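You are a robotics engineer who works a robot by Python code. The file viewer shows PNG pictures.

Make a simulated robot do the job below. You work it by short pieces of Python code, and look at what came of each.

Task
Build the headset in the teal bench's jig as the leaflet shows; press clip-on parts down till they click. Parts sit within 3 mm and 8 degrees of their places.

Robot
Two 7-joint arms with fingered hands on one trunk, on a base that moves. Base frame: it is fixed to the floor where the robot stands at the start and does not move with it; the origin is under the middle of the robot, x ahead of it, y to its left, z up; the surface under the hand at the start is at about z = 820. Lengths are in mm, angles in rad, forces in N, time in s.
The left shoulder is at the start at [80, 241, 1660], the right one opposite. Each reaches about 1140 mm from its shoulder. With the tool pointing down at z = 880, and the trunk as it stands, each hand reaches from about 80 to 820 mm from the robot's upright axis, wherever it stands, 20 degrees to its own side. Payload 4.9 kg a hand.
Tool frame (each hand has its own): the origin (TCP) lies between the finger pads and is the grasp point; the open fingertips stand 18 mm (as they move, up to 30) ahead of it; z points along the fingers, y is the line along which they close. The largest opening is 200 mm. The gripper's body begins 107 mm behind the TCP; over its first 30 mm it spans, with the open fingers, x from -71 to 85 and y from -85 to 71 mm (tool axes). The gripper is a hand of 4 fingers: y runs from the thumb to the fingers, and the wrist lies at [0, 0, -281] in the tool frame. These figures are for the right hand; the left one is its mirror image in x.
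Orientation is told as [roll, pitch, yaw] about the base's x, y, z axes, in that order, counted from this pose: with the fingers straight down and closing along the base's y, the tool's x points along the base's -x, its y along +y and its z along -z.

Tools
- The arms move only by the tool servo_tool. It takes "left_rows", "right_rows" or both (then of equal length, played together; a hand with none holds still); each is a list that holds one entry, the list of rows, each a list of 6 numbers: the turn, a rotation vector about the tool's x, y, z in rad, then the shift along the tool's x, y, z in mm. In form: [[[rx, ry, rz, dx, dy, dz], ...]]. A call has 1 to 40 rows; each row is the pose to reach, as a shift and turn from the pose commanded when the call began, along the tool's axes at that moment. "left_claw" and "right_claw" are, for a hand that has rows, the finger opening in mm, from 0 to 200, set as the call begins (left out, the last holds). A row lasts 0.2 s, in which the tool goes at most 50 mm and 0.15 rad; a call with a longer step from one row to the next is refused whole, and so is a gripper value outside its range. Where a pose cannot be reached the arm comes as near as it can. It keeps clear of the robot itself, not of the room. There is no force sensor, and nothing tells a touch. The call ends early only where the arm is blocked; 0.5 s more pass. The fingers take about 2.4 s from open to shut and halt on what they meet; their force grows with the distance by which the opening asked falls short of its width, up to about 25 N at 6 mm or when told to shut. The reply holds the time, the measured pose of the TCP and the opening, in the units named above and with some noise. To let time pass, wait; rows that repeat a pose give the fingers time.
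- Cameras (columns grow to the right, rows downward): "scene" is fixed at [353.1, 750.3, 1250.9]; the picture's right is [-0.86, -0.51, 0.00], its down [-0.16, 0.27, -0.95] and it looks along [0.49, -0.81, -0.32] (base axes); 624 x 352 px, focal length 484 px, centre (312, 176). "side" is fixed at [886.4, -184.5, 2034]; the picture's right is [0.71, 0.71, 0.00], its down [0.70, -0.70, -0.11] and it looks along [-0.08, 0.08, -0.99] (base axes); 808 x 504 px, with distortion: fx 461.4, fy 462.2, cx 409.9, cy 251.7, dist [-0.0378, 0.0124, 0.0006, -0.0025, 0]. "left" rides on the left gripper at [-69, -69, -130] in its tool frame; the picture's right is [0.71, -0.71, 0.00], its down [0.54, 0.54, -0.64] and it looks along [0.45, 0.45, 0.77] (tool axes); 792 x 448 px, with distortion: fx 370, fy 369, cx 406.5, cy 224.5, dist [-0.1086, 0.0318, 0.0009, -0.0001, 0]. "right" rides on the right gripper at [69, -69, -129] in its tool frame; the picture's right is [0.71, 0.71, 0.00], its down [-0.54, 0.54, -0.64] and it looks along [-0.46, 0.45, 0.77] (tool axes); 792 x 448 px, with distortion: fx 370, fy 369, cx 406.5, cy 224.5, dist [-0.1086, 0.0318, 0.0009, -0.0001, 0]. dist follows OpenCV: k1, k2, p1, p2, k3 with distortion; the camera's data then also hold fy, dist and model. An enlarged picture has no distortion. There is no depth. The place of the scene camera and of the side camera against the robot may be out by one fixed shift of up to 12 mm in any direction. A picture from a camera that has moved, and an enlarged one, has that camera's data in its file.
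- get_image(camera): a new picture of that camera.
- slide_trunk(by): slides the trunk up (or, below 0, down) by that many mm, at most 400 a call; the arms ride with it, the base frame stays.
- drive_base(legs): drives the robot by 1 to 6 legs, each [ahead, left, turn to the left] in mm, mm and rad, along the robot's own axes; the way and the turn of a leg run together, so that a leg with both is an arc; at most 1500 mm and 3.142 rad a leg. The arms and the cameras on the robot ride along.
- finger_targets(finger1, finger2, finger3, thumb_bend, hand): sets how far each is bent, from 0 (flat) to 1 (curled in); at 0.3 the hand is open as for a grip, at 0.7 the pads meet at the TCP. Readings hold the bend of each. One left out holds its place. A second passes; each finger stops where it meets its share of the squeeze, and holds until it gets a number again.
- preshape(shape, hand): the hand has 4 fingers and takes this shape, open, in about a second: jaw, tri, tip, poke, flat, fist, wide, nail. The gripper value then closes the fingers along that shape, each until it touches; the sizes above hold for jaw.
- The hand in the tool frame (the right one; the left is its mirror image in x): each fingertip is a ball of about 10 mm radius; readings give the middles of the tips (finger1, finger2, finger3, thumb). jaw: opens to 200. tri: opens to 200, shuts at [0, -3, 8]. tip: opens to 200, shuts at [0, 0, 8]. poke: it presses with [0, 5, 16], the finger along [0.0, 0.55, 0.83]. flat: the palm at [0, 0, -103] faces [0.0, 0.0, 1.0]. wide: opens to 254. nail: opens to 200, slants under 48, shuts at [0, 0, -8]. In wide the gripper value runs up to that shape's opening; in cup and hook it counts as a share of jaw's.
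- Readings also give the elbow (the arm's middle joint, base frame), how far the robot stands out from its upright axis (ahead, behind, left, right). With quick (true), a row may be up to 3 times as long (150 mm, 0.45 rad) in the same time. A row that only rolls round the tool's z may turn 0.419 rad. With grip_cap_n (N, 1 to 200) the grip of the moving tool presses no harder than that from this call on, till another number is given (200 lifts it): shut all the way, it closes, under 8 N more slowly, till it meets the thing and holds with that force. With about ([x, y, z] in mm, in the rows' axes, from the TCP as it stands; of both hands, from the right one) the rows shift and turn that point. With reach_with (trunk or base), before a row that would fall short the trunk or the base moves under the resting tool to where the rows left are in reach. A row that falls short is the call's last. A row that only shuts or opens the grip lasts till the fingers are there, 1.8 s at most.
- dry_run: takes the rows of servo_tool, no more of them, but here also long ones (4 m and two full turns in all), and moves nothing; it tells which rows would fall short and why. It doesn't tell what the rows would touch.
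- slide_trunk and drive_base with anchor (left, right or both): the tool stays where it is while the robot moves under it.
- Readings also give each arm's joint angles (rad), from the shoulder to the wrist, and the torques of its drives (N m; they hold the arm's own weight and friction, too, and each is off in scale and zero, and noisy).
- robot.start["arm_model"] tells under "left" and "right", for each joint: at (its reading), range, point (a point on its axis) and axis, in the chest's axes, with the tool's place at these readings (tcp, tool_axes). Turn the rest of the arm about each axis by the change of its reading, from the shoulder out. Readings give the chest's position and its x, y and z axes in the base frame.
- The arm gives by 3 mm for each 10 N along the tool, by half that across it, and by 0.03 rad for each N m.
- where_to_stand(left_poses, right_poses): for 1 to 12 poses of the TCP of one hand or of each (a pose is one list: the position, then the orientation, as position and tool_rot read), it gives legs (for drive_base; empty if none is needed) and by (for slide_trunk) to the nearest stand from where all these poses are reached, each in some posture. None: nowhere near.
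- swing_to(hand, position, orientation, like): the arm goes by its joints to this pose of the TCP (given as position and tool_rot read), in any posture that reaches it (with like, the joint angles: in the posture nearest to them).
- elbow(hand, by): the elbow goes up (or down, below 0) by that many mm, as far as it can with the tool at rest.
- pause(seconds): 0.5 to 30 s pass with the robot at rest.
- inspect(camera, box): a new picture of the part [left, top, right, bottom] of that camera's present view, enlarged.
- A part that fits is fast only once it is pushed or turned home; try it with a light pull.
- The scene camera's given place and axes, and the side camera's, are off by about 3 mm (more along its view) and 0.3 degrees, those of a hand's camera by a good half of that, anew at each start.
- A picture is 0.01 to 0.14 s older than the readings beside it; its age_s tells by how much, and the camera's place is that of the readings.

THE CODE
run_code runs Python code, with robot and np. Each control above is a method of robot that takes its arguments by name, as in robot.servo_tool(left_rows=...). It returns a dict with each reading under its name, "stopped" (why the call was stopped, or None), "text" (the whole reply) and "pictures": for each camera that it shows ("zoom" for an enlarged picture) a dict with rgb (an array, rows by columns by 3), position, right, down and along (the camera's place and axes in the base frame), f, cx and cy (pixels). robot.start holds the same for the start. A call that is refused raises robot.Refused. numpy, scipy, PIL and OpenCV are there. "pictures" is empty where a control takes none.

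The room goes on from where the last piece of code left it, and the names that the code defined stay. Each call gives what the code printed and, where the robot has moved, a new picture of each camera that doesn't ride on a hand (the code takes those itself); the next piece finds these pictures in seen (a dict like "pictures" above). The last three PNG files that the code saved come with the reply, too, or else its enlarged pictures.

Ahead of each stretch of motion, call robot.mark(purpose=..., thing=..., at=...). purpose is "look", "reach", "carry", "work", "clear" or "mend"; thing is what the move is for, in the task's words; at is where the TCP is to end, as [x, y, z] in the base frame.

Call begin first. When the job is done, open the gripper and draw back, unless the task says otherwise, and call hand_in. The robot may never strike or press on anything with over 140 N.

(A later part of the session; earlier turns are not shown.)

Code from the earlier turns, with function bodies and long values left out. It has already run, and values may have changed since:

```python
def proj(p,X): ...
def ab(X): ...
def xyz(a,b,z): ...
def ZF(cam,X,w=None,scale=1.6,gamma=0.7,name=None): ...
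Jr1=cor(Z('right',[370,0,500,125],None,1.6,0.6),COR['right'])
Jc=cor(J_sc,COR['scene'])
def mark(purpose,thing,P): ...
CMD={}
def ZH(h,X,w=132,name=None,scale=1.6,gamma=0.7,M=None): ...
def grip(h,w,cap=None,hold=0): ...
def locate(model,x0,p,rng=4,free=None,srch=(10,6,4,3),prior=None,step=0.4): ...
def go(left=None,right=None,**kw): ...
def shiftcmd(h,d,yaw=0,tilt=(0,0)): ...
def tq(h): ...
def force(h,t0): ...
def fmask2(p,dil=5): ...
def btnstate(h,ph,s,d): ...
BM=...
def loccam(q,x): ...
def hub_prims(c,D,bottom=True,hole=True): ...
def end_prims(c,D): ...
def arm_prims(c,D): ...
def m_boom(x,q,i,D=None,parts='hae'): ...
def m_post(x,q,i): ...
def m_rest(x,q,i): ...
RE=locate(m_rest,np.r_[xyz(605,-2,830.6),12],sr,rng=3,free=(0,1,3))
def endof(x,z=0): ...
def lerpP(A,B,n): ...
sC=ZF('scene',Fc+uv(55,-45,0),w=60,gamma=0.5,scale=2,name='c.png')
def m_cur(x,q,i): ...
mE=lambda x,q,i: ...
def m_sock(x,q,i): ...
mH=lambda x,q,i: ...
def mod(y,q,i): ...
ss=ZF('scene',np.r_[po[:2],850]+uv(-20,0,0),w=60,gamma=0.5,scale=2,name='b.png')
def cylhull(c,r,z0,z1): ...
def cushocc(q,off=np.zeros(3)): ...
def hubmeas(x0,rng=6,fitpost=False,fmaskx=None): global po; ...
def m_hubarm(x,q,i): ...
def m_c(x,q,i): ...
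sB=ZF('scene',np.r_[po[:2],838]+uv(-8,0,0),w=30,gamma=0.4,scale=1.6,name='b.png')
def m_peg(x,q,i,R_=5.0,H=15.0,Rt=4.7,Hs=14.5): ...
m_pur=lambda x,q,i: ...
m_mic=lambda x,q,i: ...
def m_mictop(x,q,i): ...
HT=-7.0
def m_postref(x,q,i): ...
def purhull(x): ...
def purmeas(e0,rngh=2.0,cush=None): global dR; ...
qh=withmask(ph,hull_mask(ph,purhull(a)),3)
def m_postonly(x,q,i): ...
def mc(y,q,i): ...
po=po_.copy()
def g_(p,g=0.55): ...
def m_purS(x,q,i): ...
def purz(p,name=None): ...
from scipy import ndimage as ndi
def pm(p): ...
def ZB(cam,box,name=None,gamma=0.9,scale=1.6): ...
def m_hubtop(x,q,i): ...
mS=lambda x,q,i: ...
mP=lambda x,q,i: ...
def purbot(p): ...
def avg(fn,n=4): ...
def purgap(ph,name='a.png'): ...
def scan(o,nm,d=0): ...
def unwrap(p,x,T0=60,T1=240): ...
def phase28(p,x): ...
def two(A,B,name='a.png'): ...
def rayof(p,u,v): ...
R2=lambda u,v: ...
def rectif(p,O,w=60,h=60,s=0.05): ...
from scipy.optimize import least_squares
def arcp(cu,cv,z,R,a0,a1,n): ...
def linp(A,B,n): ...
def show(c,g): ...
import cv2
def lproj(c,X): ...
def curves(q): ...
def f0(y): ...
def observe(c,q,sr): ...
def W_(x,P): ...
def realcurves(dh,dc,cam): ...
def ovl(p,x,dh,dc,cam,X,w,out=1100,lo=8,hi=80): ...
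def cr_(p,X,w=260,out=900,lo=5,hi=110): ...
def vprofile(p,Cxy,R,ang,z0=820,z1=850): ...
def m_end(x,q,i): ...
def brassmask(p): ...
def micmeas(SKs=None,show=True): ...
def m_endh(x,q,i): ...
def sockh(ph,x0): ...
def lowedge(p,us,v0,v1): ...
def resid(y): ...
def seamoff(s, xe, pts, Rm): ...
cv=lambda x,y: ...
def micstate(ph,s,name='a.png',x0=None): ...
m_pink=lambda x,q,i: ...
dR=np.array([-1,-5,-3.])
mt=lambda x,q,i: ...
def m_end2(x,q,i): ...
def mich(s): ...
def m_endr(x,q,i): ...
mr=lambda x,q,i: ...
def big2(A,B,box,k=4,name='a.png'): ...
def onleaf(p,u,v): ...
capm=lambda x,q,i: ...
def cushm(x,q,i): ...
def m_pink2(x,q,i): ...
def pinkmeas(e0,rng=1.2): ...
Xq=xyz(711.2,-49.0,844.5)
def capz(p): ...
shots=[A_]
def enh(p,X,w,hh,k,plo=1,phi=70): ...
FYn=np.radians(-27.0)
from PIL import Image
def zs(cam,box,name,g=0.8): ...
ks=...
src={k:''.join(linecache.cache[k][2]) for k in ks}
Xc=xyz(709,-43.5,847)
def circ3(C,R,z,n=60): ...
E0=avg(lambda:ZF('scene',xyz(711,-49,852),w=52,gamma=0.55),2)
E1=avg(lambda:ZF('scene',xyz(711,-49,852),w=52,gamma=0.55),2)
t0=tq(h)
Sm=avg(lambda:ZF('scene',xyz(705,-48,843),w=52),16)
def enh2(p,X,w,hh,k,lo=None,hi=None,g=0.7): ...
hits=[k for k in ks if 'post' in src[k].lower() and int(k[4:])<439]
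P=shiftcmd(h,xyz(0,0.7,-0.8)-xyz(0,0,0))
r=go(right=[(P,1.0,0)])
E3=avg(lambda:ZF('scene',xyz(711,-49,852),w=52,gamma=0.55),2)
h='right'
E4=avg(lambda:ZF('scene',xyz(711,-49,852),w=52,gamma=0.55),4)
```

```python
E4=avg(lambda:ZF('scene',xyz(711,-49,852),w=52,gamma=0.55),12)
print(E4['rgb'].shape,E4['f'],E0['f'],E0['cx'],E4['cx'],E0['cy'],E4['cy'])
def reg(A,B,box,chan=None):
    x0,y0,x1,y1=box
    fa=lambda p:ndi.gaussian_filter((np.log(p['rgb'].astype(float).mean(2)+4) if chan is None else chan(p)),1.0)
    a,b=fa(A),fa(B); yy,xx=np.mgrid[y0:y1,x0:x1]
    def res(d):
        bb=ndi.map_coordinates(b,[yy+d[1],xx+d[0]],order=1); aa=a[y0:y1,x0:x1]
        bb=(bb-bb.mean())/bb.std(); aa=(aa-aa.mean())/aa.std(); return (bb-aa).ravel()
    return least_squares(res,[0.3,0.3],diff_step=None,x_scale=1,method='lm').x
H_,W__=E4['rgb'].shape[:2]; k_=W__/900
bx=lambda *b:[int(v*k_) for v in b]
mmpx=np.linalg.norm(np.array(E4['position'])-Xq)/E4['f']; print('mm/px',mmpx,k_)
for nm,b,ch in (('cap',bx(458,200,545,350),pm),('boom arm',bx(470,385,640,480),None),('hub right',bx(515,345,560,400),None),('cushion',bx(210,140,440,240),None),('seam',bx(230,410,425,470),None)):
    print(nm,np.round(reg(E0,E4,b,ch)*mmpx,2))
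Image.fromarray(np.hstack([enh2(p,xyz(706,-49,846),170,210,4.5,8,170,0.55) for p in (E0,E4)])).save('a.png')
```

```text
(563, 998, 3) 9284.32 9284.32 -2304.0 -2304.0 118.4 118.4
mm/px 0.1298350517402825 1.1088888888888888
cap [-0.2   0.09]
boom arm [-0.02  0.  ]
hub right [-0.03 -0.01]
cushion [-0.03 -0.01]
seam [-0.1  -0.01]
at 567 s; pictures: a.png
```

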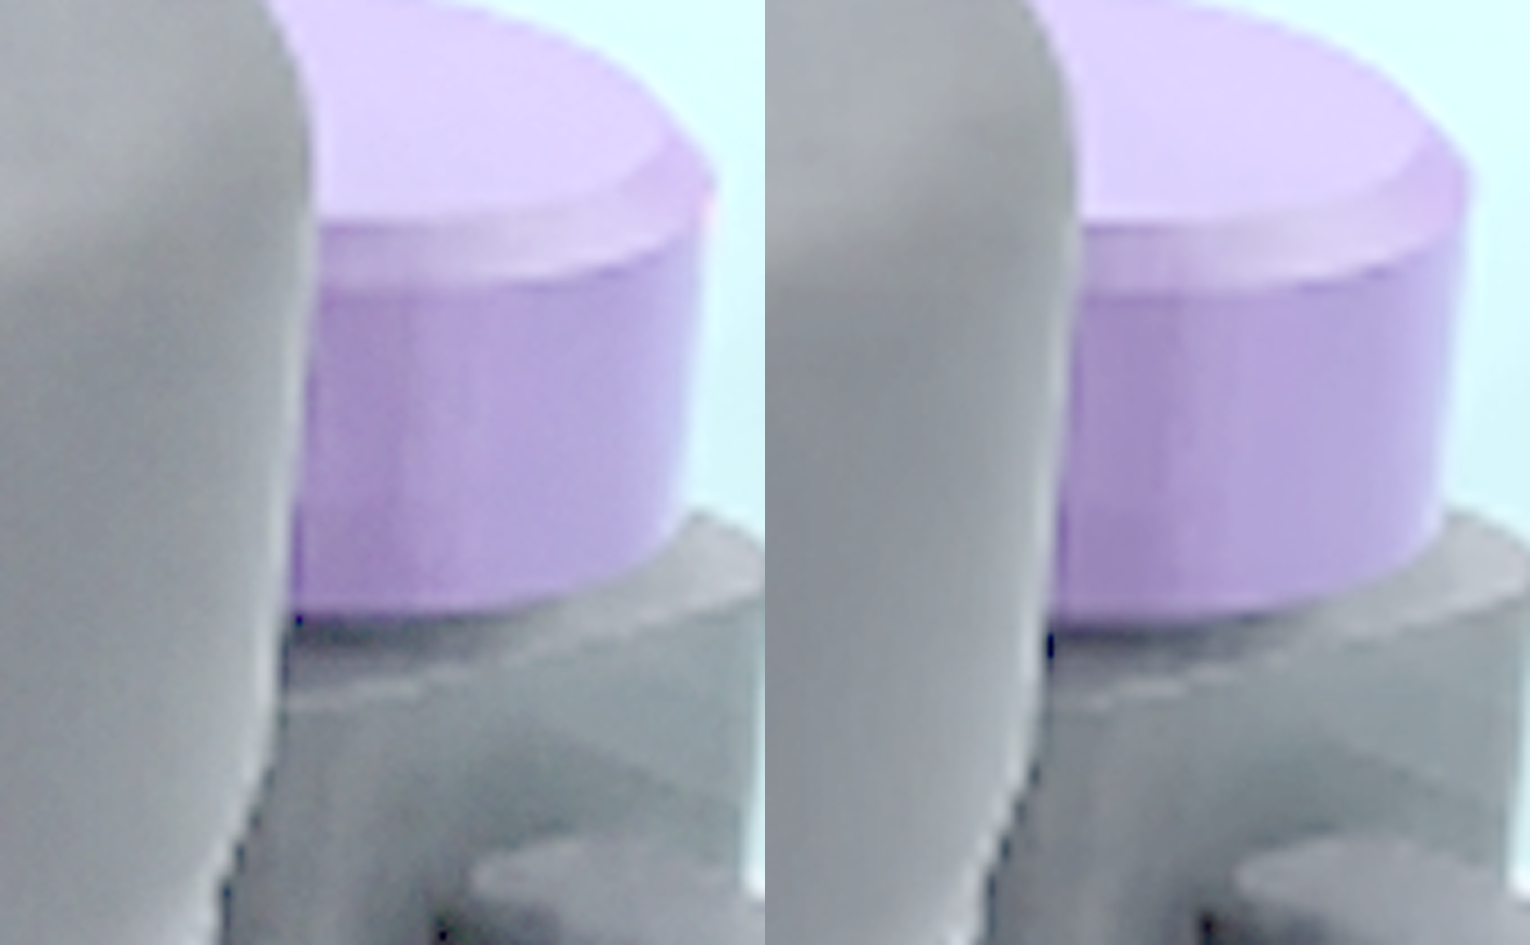

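```python
pc=avg(lambda:ZH('right',Xc+[0,0,6],w=132,scale=1.6),10)
x5=locate(m_pur,np.r_[Xc,0,0,0],fmask2(pc),rng=4,free=(0,1,2)); print(ab(x5[:3]))
Image.fromarray(g_(pc,0.6)).save('b.png')
def unwrap(p,C,R0,z0,R1,z1,n=120,a0=0,a1=360):
    t=np.radians(np.arange(a0,a1,0.25))+FYn; s=np.linspace(0,1,n)
    R=R0+(R1-R0)*s; Z_=z0+(z1-z0)*s
    X=np.stack([C[0]+R[:,None]*np.cos(t),C[1]+R[:,None]*np.sin(t),C[2]+Z_[:,None]+0*t],-1).reshape(-1,3); U=proj(p,X)
    return np.stack([ndi.map_coordinates(p['rgb'][...,c].astype(float),[U[:,1],U[:,0]],order=1).reshape(n,-1) for c in range(3)],-1)
T1=unwrap(pc,x5,9.6,10.9,11.2,10.9,160)
W1=unwrap(pc,x5,11.9,10,11.9,-1.5,300)
Image.fromarray(np.clip((np.vstack([T1,W1])/255)**0.6*300,0,255).astype(np.uint8)).save('a.png')
```

```text
fit n=63 med=0.56 px inl=0.78
[708.9  -42.3  846.77]
at 567 s; pictures: b.png, a.png
```

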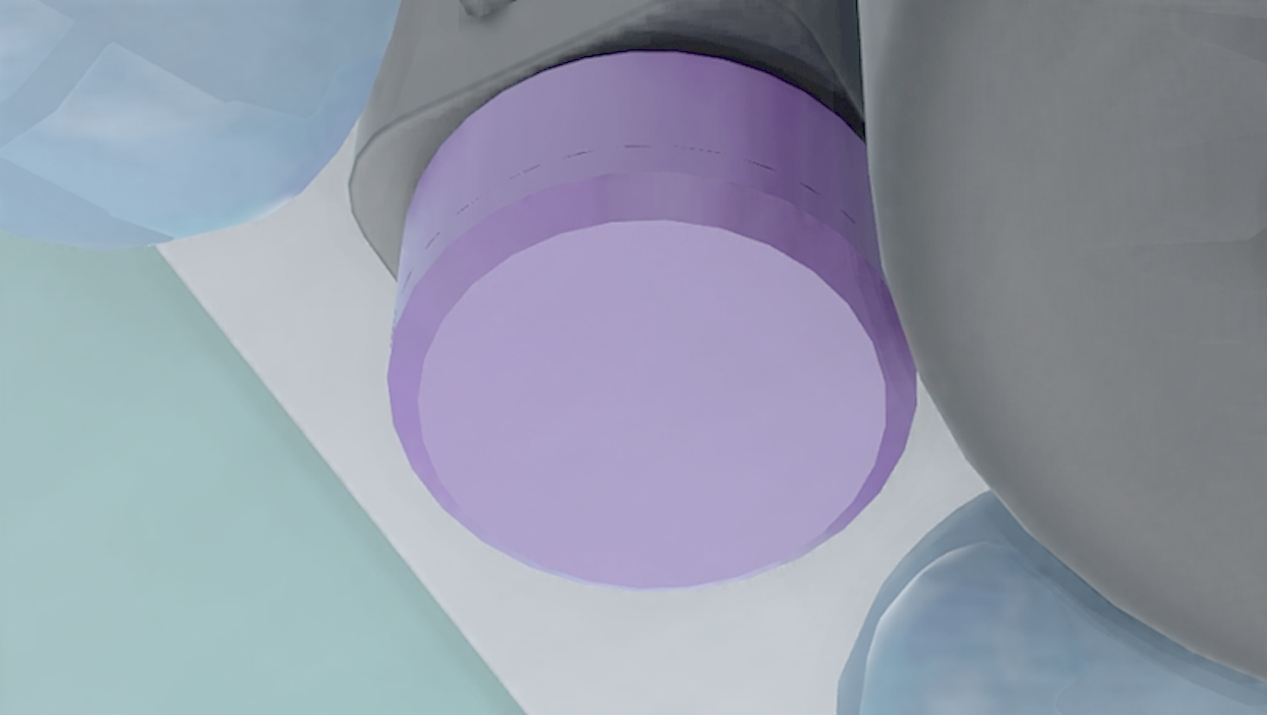

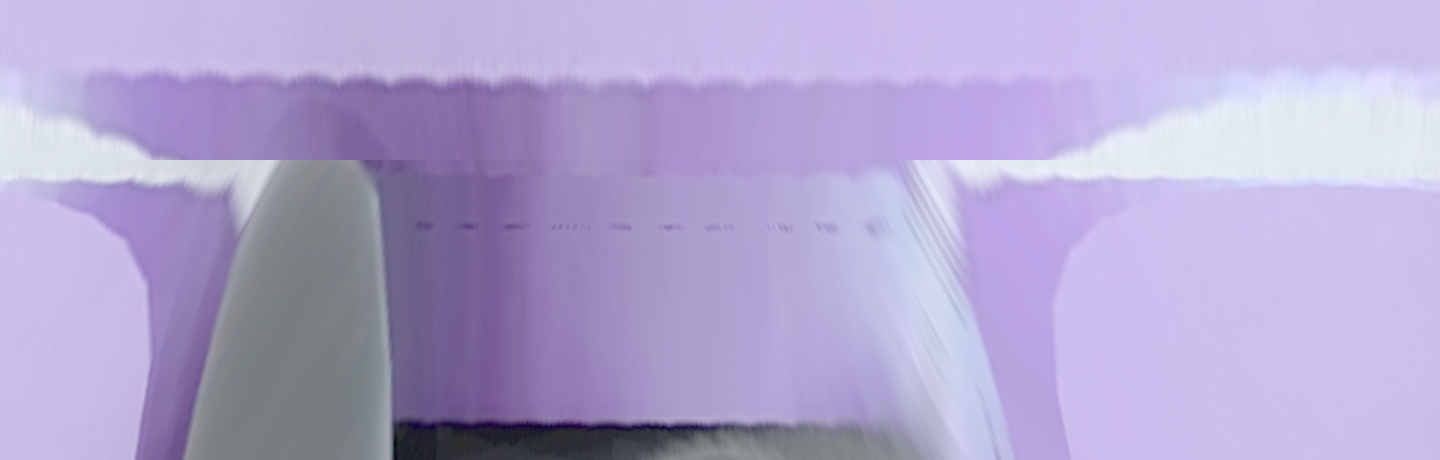

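```python
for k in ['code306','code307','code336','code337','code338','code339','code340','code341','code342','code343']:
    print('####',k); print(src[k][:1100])
print(ab(po[:3]),po, BM)
pics=[(n,v['rgb'].shape,round(float(v['f'])),ab(np.array(v['position'])).round()) for n,v in globals().items() if isinstance(v,dict) and 'rgb' in v and 'position' in v]
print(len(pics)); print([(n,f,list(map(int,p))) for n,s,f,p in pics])
```

```text
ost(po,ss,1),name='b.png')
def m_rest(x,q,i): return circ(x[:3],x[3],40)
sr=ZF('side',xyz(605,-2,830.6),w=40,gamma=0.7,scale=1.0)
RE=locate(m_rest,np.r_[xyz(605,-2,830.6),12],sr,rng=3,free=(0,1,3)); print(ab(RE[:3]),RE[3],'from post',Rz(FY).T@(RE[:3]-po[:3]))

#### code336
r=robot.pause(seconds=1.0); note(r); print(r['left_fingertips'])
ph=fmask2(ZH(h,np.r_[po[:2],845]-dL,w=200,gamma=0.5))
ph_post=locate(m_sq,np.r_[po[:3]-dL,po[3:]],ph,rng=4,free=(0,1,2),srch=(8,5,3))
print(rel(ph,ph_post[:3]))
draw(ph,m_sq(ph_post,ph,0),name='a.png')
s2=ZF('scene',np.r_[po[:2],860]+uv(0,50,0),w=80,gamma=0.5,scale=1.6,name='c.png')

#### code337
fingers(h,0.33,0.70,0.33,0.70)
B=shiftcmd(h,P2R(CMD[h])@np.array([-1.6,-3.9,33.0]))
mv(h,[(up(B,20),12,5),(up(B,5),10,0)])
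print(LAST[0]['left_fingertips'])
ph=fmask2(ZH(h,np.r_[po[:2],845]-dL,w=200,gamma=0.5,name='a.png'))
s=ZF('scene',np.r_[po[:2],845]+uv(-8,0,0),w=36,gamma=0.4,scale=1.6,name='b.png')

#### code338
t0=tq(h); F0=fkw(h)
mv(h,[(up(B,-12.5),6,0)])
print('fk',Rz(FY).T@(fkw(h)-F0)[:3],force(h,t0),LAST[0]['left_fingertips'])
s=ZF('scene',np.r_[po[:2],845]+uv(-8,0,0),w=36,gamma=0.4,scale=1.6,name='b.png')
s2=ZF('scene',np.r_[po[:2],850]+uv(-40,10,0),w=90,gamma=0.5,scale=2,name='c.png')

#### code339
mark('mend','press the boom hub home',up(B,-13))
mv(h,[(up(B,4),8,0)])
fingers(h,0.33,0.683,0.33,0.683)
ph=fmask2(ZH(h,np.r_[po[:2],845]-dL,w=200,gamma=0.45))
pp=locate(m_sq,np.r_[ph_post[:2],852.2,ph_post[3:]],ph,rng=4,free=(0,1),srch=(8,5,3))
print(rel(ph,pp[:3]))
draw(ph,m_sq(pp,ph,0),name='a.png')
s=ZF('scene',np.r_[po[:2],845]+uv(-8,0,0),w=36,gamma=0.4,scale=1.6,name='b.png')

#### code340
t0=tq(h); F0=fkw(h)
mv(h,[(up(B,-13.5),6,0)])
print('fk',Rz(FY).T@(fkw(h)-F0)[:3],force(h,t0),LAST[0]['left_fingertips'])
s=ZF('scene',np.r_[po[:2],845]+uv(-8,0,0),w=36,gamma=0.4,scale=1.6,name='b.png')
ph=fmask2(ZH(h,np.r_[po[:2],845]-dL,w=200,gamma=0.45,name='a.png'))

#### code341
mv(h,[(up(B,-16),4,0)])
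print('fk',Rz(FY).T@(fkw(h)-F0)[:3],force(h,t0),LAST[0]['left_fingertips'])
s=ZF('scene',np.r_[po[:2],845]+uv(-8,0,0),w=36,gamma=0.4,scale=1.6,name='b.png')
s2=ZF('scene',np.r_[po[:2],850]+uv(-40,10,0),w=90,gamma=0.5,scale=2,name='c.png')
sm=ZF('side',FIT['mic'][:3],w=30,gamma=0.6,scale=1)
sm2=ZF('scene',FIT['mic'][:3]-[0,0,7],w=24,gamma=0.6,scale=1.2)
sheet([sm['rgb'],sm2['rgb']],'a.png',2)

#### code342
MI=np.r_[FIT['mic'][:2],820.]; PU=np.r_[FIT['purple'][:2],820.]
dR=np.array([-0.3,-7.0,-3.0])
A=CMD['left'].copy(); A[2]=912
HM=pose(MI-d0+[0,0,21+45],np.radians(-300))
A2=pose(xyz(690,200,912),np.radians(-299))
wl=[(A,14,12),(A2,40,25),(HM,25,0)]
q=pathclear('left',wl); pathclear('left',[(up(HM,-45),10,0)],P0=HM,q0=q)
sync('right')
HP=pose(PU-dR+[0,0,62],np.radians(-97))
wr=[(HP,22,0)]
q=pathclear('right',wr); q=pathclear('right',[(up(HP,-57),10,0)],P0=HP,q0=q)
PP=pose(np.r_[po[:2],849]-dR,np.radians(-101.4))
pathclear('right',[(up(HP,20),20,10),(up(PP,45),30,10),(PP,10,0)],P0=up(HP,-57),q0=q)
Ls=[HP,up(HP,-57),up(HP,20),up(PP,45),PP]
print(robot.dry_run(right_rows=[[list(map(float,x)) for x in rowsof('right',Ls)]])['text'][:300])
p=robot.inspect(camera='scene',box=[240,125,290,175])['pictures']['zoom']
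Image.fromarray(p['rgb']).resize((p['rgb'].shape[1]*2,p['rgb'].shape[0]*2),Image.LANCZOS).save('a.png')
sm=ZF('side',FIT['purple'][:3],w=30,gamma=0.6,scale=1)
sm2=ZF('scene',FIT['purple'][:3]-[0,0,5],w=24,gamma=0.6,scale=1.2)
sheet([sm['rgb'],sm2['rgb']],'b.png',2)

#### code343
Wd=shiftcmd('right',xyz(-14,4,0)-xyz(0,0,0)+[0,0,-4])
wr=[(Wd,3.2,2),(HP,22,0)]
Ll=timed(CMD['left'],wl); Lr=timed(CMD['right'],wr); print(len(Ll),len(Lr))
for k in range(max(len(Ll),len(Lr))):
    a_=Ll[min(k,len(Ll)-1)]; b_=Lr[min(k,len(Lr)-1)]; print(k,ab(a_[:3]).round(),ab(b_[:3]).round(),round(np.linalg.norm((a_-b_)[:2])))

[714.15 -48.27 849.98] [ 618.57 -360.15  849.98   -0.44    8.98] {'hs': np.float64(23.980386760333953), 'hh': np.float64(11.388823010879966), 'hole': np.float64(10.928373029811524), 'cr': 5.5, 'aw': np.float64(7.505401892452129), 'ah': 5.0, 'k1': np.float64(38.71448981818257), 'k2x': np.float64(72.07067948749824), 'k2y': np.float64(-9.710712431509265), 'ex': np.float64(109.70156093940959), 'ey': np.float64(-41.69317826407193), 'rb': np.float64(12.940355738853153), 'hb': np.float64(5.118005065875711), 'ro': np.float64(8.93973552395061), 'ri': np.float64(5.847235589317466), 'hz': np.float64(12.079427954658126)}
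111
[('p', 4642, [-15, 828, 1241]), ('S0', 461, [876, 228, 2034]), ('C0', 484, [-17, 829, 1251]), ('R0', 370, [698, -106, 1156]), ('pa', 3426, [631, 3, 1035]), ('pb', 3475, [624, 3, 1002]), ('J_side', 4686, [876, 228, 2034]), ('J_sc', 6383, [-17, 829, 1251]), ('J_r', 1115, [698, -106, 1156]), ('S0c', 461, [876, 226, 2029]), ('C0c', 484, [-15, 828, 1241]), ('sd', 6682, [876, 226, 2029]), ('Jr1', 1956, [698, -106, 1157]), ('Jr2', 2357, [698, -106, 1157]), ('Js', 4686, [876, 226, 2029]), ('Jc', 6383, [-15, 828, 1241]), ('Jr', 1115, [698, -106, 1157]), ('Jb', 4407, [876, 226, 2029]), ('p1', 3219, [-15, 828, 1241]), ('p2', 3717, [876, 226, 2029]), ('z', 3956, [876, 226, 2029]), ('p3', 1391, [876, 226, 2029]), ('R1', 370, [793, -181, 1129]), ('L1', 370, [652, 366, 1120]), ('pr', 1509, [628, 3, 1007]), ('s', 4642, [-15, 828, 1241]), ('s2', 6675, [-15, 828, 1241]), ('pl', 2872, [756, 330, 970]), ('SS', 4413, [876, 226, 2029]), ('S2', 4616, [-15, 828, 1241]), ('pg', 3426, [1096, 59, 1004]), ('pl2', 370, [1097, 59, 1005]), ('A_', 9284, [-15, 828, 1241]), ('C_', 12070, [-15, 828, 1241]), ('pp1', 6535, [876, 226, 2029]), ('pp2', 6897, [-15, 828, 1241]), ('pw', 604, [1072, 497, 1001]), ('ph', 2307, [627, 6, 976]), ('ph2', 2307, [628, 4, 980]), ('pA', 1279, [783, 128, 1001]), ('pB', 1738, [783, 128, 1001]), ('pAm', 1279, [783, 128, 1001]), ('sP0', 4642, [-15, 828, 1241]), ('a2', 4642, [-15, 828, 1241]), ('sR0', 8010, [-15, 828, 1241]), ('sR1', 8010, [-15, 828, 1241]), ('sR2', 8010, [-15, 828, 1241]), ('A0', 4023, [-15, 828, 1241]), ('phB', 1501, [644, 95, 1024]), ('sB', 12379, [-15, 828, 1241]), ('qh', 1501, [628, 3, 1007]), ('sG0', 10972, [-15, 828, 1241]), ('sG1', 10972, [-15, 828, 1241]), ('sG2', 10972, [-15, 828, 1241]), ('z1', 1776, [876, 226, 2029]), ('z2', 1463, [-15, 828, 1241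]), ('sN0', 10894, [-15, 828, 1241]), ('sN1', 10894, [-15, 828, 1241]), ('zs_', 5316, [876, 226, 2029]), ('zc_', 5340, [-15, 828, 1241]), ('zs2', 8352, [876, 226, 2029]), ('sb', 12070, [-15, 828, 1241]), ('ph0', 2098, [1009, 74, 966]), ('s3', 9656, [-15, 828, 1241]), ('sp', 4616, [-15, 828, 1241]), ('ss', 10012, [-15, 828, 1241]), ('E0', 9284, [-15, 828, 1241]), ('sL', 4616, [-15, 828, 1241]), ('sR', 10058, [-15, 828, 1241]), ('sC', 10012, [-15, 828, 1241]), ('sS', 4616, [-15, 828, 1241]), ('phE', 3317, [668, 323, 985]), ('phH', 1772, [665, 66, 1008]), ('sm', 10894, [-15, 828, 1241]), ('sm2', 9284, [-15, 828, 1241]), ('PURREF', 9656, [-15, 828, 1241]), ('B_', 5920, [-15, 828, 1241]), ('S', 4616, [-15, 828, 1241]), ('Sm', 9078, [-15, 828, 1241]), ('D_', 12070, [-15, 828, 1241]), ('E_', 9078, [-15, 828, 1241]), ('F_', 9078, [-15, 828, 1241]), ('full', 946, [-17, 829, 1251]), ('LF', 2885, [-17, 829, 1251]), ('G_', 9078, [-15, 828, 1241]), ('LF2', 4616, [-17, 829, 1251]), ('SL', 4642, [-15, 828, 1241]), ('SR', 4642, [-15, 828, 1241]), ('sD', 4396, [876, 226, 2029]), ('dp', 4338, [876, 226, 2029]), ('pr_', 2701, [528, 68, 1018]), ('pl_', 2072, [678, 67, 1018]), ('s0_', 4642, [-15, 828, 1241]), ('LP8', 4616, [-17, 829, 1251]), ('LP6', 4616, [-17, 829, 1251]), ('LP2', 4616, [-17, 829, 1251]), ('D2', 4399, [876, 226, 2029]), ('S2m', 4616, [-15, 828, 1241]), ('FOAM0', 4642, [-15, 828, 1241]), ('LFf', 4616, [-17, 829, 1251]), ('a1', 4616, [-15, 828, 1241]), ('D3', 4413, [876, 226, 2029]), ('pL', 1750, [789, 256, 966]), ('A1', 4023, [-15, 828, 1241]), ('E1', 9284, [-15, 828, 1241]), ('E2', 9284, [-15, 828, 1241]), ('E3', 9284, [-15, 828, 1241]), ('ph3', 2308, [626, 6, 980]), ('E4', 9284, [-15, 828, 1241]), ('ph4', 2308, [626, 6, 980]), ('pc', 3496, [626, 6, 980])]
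at 567 s; pictures: none, as the robot has not moved
```

```python
def crop3(p,X,wmm,out=560,lo=6,hi=150,g=0.55):
    s=p['f']/np.linalg.norm(np.array(p['position'])-X); w=int(wmm*s); u,v=proj(p,X)[0]
    M=np.array([[out/w,0,out/2-u*out/w],[0,out/w,out/2-v*out/w]]); cr=cv2.warpAffine(p['rgb'].astype(np.float32),M,(out,out),flags=cv2.INTER_CUBIC)
    return (np.clip((cr-lo)/(hi-lo),0,1)**g*255).astype(np.uint8)
Xp_=np.r_[po[:2],843]
ims=[crop3(p,Xp_,36) for p in (ss,sB,sC,Jc)]+[crop3(Jr1,Xp_-dR,46),crop3(qh,Xp_-dR,40)]
Image.fromarray(np.vstack([np.hstack(ims[:3]),np.hstack(ims[3:])])).save('a.png')
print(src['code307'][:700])
```

```text
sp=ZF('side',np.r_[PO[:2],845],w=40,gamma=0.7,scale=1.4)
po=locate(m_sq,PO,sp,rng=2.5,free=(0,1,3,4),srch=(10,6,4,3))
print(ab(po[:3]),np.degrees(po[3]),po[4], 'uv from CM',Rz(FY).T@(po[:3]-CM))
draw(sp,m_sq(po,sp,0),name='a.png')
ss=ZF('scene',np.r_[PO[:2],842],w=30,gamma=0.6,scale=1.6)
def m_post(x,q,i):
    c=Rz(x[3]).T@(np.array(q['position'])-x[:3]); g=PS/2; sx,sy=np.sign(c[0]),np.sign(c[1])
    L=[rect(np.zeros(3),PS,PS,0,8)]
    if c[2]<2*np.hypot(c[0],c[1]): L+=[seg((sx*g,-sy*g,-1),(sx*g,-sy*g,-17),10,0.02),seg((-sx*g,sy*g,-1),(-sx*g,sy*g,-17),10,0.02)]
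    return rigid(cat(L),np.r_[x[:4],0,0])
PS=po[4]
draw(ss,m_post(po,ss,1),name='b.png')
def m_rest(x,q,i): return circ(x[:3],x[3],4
at 567 s; pictures: a.png
```

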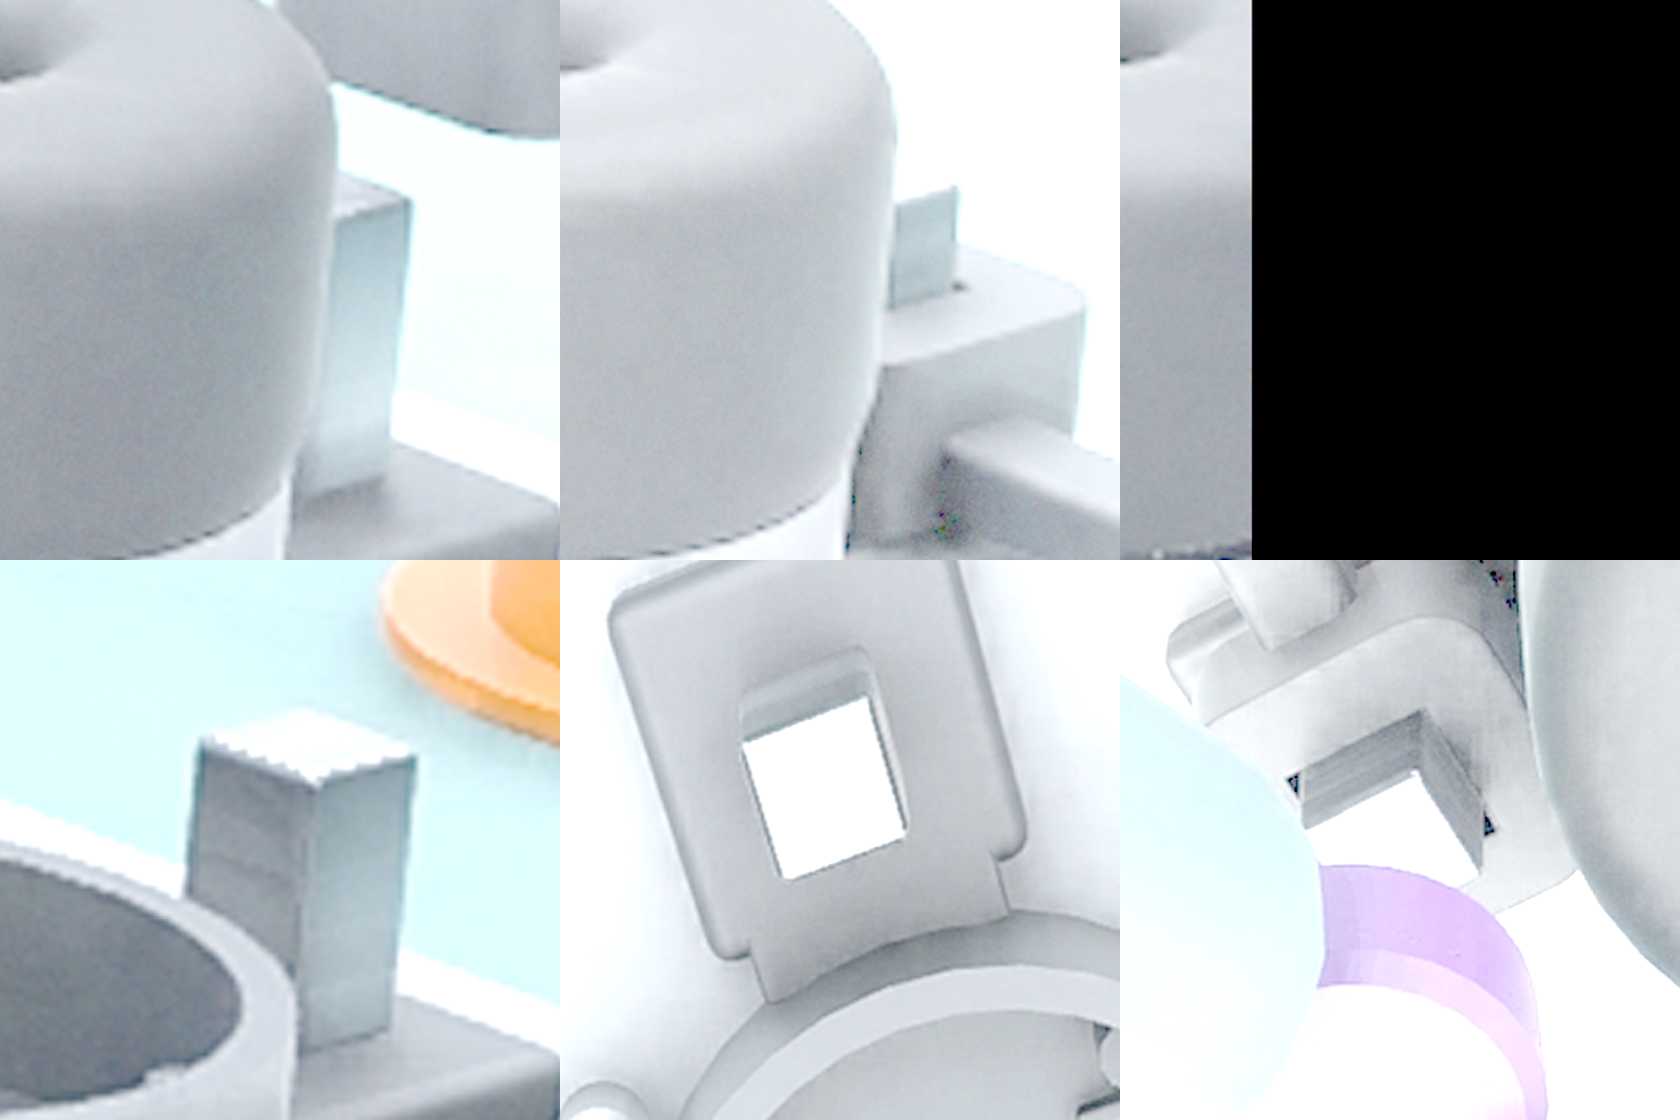

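```python
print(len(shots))
Image.fromarray(np.vstack([np.hstack([g_(shots[0]),g_(shots[1])]),np.hstack([g_(shots[2]),g_(shots[-1])])])).save('a.png')
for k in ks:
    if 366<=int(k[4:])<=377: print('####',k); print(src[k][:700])
```

```text
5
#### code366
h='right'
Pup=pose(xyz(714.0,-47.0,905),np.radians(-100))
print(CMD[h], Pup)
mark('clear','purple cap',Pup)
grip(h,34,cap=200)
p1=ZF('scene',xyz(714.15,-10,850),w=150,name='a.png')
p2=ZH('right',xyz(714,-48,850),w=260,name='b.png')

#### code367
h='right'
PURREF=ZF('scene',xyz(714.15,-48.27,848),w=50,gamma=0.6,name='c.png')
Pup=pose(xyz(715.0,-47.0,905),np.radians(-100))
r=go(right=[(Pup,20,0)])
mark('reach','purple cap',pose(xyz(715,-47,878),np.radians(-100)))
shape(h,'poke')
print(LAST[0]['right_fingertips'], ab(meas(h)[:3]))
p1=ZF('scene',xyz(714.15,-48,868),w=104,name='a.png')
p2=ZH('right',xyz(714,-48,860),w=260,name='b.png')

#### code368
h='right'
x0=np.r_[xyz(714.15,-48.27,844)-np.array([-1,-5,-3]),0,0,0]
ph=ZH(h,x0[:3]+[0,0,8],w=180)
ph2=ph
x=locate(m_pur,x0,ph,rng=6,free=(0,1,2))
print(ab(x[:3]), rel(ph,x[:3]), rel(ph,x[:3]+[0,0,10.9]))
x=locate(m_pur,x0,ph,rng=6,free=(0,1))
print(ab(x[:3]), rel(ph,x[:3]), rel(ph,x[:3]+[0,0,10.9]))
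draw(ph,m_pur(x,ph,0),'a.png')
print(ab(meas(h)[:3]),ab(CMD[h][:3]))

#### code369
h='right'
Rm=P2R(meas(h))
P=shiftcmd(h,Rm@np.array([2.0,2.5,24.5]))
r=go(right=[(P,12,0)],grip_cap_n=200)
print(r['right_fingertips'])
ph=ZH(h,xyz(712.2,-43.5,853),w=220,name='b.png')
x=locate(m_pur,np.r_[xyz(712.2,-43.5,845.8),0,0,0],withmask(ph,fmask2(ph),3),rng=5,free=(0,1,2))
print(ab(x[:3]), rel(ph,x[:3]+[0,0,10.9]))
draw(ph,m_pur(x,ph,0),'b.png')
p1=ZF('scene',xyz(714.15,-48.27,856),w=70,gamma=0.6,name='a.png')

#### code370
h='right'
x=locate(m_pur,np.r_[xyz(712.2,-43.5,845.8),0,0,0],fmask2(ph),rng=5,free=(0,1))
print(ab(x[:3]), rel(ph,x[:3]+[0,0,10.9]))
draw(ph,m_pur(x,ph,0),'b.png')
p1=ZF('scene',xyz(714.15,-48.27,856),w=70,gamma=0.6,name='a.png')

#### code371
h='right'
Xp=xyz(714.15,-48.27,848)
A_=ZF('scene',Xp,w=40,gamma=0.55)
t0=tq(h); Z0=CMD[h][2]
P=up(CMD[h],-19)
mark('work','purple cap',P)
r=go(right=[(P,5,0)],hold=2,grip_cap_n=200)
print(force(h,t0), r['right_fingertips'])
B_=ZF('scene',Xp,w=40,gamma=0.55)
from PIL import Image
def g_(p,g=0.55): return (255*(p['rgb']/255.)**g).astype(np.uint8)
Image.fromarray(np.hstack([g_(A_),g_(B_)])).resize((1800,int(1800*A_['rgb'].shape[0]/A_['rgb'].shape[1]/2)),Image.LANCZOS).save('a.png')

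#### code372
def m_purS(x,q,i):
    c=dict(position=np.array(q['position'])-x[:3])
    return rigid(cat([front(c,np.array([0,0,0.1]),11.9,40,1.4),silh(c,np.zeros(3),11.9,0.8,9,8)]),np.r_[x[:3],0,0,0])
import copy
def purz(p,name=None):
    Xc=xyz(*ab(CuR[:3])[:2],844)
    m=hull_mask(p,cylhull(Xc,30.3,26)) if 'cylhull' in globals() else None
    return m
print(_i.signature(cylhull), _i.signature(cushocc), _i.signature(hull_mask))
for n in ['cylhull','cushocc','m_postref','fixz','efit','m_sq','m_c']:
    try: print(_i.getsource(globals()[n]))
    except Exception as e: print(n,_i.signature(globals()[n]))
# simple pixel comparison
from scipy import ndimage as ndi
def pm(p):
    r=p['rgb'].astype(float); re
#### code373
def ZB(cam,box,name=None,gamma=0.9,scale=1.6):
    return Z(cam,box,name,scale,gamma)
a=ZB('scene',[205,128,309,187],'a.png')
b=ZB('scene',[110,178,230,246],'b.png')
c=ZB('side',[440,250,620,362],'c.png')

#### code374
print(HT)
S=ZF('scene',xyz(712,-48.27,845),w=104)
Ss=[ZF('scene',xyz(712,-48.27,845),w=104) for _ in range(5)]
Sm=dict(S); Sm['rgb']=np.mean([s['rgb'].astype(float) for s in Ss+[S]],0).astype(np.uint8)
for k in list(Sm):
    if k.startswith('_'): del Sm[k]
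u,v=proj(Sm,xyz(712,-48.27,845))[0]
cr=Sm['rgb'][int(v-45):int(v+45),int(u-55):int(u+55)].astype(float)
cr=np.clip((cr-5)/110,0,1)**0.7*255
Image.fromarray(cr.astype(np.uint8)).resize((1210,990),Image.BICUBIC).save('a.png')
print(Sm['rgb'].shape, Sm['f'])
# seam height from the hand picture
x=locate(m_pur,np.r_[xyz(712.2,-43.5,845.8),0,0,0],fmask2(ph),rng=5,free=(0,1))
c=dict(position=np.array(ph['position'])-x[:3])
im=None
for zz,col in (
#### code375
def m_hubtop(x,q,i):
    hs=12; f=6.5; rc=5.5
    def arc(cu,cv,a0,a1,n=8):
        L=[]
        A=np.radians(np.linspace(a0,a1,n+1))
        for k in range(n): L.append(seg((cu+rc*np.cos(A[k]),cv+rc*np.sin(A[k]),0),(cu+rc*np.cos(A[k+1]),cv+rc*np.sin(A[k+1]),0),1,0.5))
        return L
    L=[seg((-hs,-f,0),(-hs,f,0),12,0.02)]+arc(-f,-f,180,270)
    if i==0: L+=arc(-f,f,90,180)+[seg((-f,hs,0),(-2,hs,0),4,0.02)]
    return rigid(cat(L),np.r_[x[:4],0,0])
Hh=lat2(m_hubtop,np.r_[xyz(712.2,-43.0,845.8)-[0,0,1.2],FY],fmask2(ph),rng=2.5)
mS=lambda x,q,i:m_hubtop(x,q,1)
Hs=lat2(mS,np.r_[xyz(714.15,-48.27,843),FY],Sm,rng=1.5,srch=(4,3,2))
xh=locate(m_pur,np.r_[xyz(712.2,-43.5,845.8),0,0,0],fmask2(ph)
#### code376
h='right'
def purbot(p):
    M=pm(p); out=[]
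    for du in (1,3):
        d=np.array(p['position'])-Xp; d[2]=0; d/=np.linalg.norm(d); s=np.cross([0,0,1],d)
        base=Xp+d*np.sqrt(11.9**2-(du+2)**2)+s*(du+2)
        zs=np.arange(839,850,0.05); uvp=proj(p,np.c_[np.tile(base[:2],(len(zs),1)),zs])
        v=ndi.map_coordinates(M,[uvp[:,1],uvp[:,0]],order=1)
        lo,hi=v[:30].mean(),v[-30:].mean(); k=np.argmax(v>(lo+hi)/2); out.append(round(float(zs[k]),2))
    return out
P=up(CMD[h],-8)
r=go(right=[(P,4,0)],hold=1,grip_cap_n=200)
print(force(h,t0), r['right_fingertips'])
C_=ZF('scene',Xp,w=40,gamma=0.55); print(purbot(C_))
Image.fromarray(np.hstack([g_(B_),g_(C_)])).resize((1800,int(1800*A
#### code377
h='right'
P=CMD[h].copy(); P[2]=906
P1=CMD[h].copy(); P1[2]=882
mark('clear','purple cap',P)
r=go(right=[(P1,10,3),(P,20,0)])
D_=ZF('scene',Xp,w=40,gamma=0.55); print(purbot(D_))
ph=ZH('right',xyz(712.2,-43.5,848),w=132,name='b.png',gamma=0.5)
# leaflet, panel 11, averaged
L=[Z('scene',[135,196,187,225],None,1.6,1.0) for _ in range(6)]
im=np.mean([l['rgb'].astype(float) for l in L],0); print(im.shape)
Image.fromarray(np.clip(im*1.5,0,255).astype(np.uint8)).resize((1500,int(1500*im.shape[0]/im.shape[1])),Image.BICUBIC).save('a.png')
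at 567 s; pictures: a.png
```

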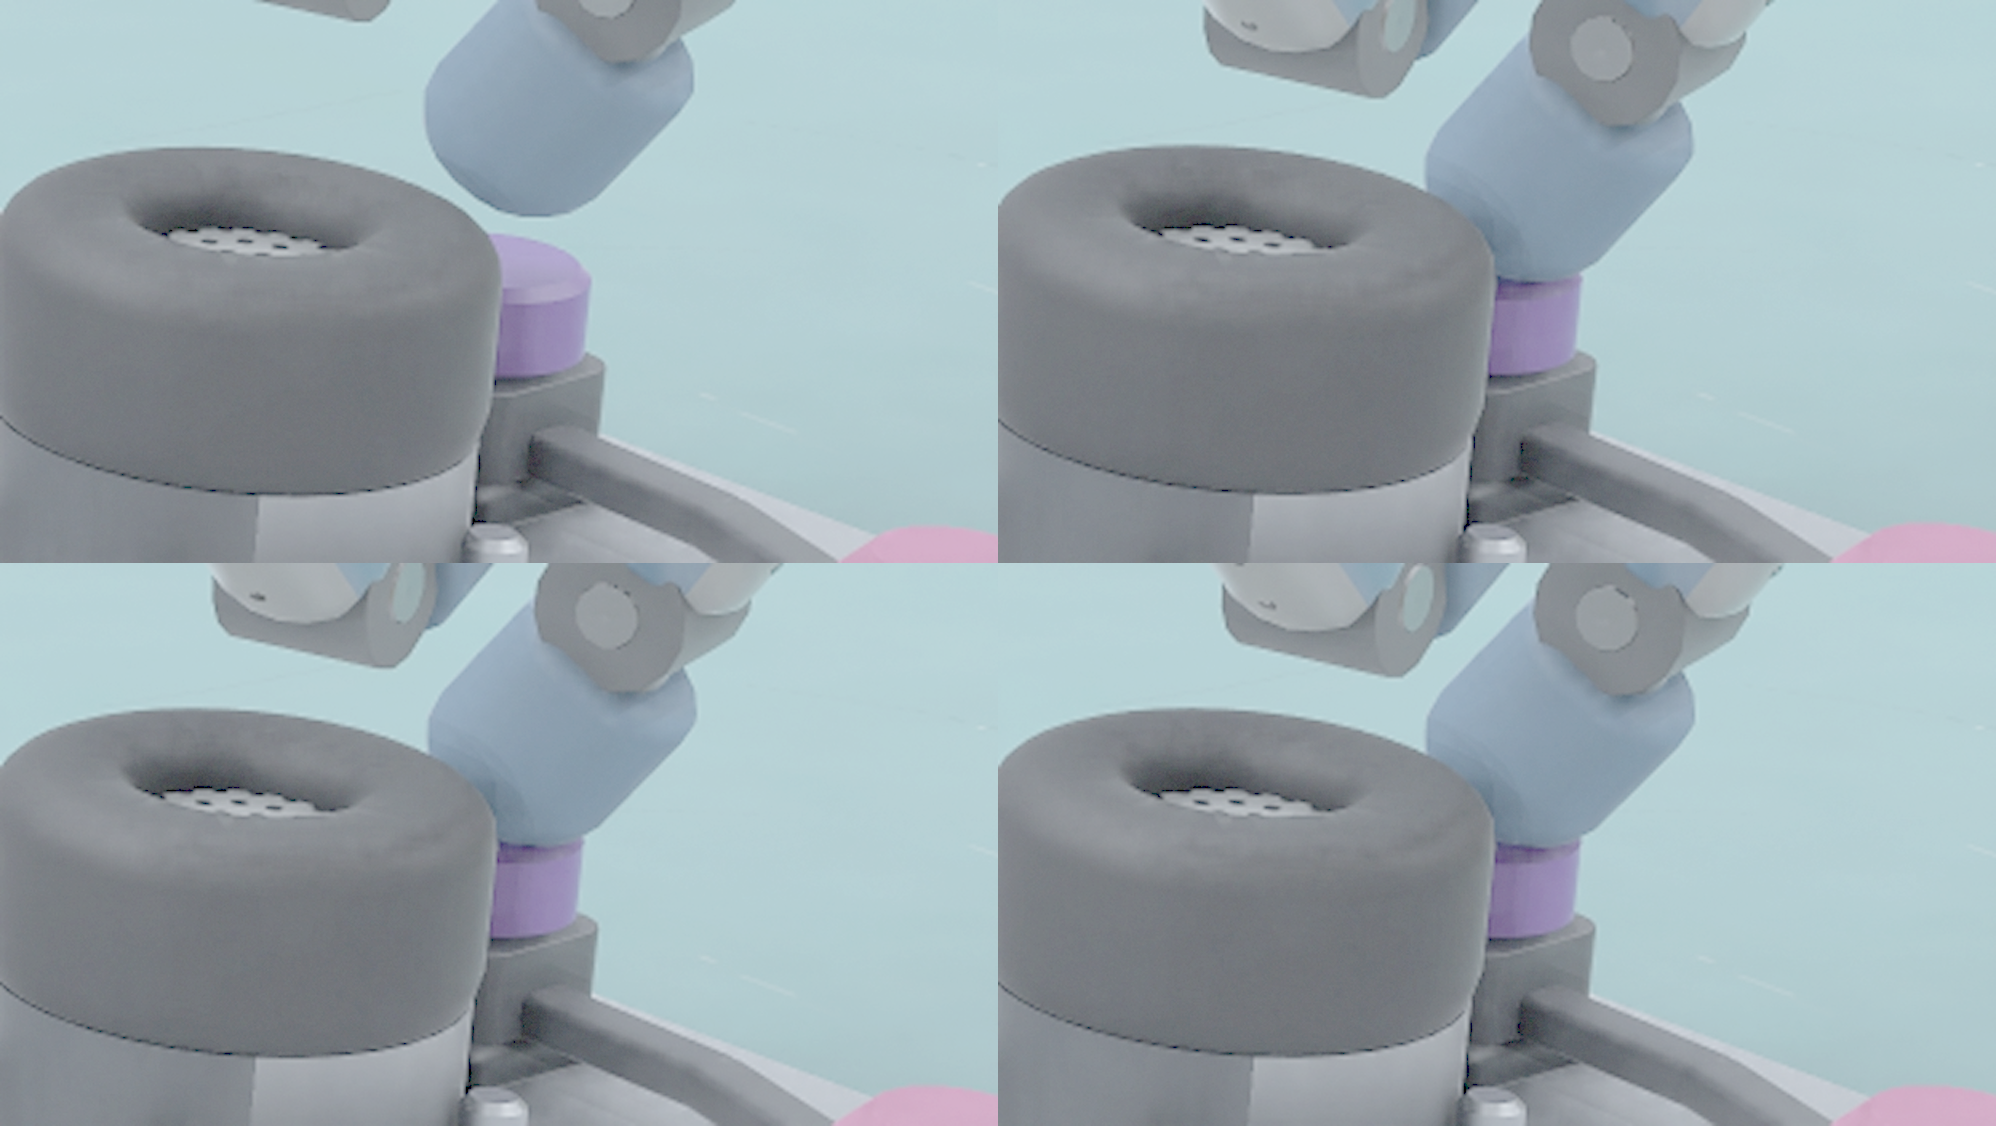

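```python
Sm=avg(lambda:ZF('scene',xyz(660,-25,835),w=104),30)
def crop4(p,X,wmm,out=800,plo=0.5,phi=75,g=0.8,gray=True):
    s=p['f']/((X-np.array(p['position']))@np.array(p['along'])); w=wmm*s; u,v=proj(p,X)[0]
    M=np.array([[out/w,0,out/2-u*out/w],[0,out/w,out/2-v*out/w]]); cr=cv2.warpAffine(p['rgb'].astype(np.float32),M,(out,out),flags=cv2.INTER_CUBIC)
    if gray: cr=np.repeat(cr.mean(2,keepdims=True),3,2)
    lo,hi=np.percentile(cr,[plo,phi]); return (np.clip((cr-lo)/(hi-lo),0,1)**g*255).astype(np.uint8),M
iA,MA=crop4(Sm,xyz(701,-47,837),30,900,phi=62); iB,MB=crop4(Sm,xyz(603.5,-1.5,834),36,900,phi=70)
Image.fromarray(np.hstack([iA,iB])).save('a.png')
pb2=avg(lambda:ZH('right',xyz(698,-38,838),w=132),12)
iC,MC=crop4(pb2,xyz(698,-38,838),32,1000,phi=85); Image.fromarray(iC).save('b.png')
print(ab(RE[:3]),RE[3],HT)
```

```text
[604.39  -2.64 830.6 ] 11.95661743325879 -7.0
at 567 s; pictures: a.png, b.png
```

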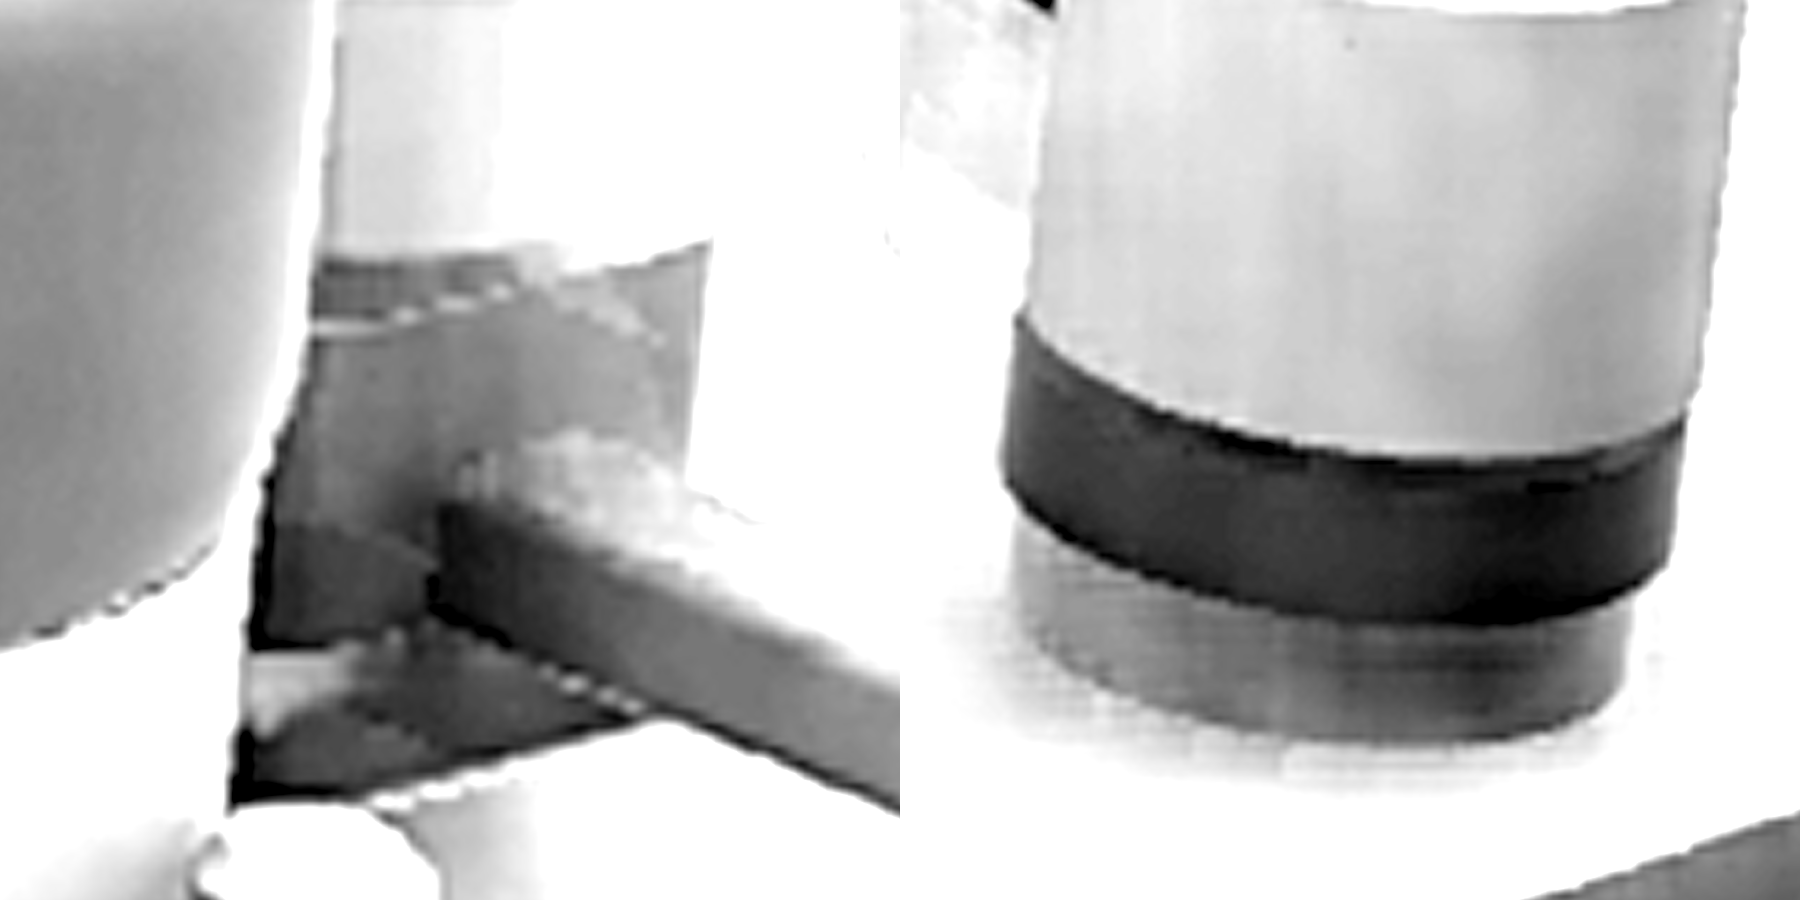

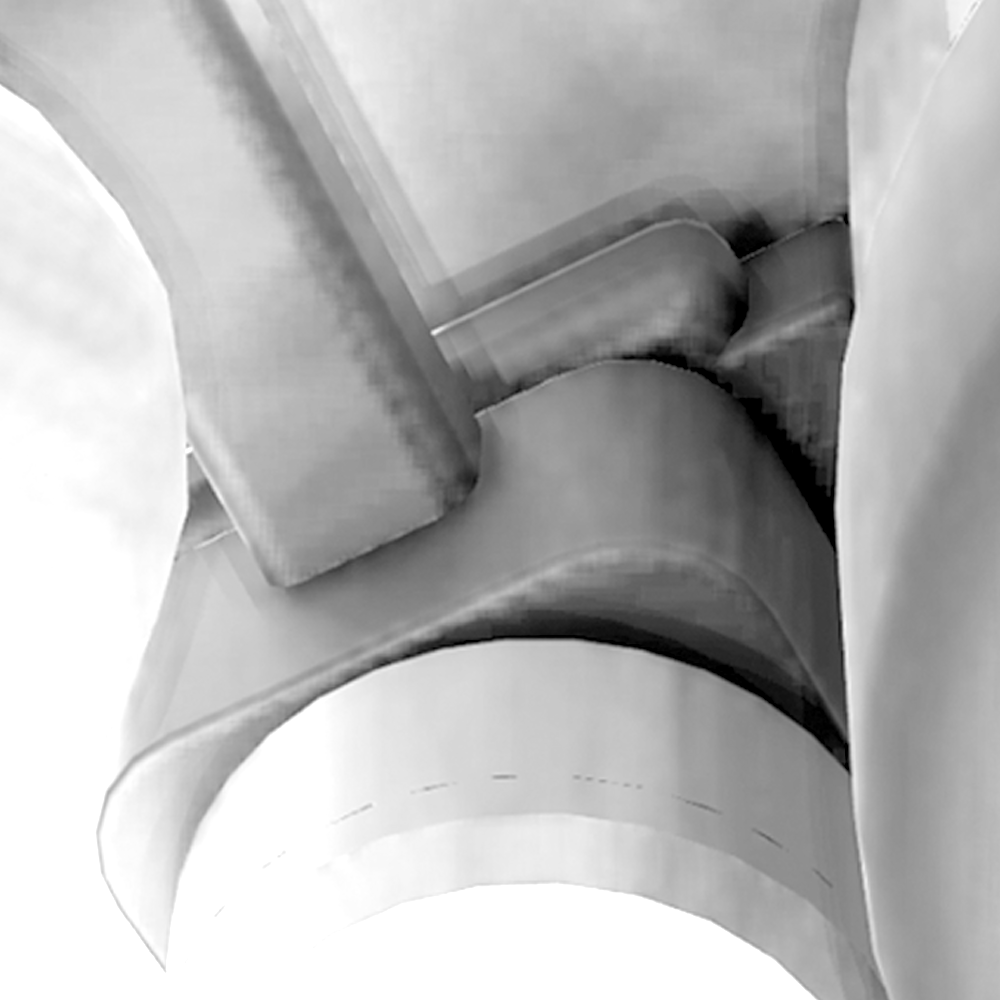

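```python
def inside(p,X,m=30):
    u,v=proj(p,X)[0]; H,W=p['rgb'].shape[:2]; return m<u<W-m and m<v<H-m
Xr=xyz(604.4,-2.6,829); Xl=xyz(706,-46,831)
cands=[(n,v) for n,v in globals().items() if isinstance(v,dict) and 'rgb' in v and 'position' in v and v['f']>3000 and v['position'][2]>1200 and v['position'][2]<1300]
print([n for n,v in cands if inside(v,Xr)]); print([n for n,v in cands if inside(v,Xl)])
i1,M1=crop4(Jc,Xr,36,900,phi=99); i2,M2=crop4(Jc,xyz(712,-48,837),44,900,phi=80)
Image.fromarray(np.hstack([i1,i2])).save('a.png')
```

```text
['p', 'p1', 's', 's2', 'S2', 'A0', 'sS', 'B_', 'S', 'Sm', 'SR', 's0_', 'S2m', 'FOAM0', 'A1']
['p', 'J_sc', 'Jc', 'p1', 's', 's2', 'S2', 'A_', 'C_', 'A0', 'sB', 'ss', 'E0', 'sR', 'sS', 'PURREF', 'B_', 'S', 'Sm', 'D_', 'E_', 'F_', 'G_', 'SR', 's0_', 'S2m', 'FOAM0', 'a1', 'A1', 'E1', 'E2', 'E3', 'E4']
at 567 s; pictures: a.png
```

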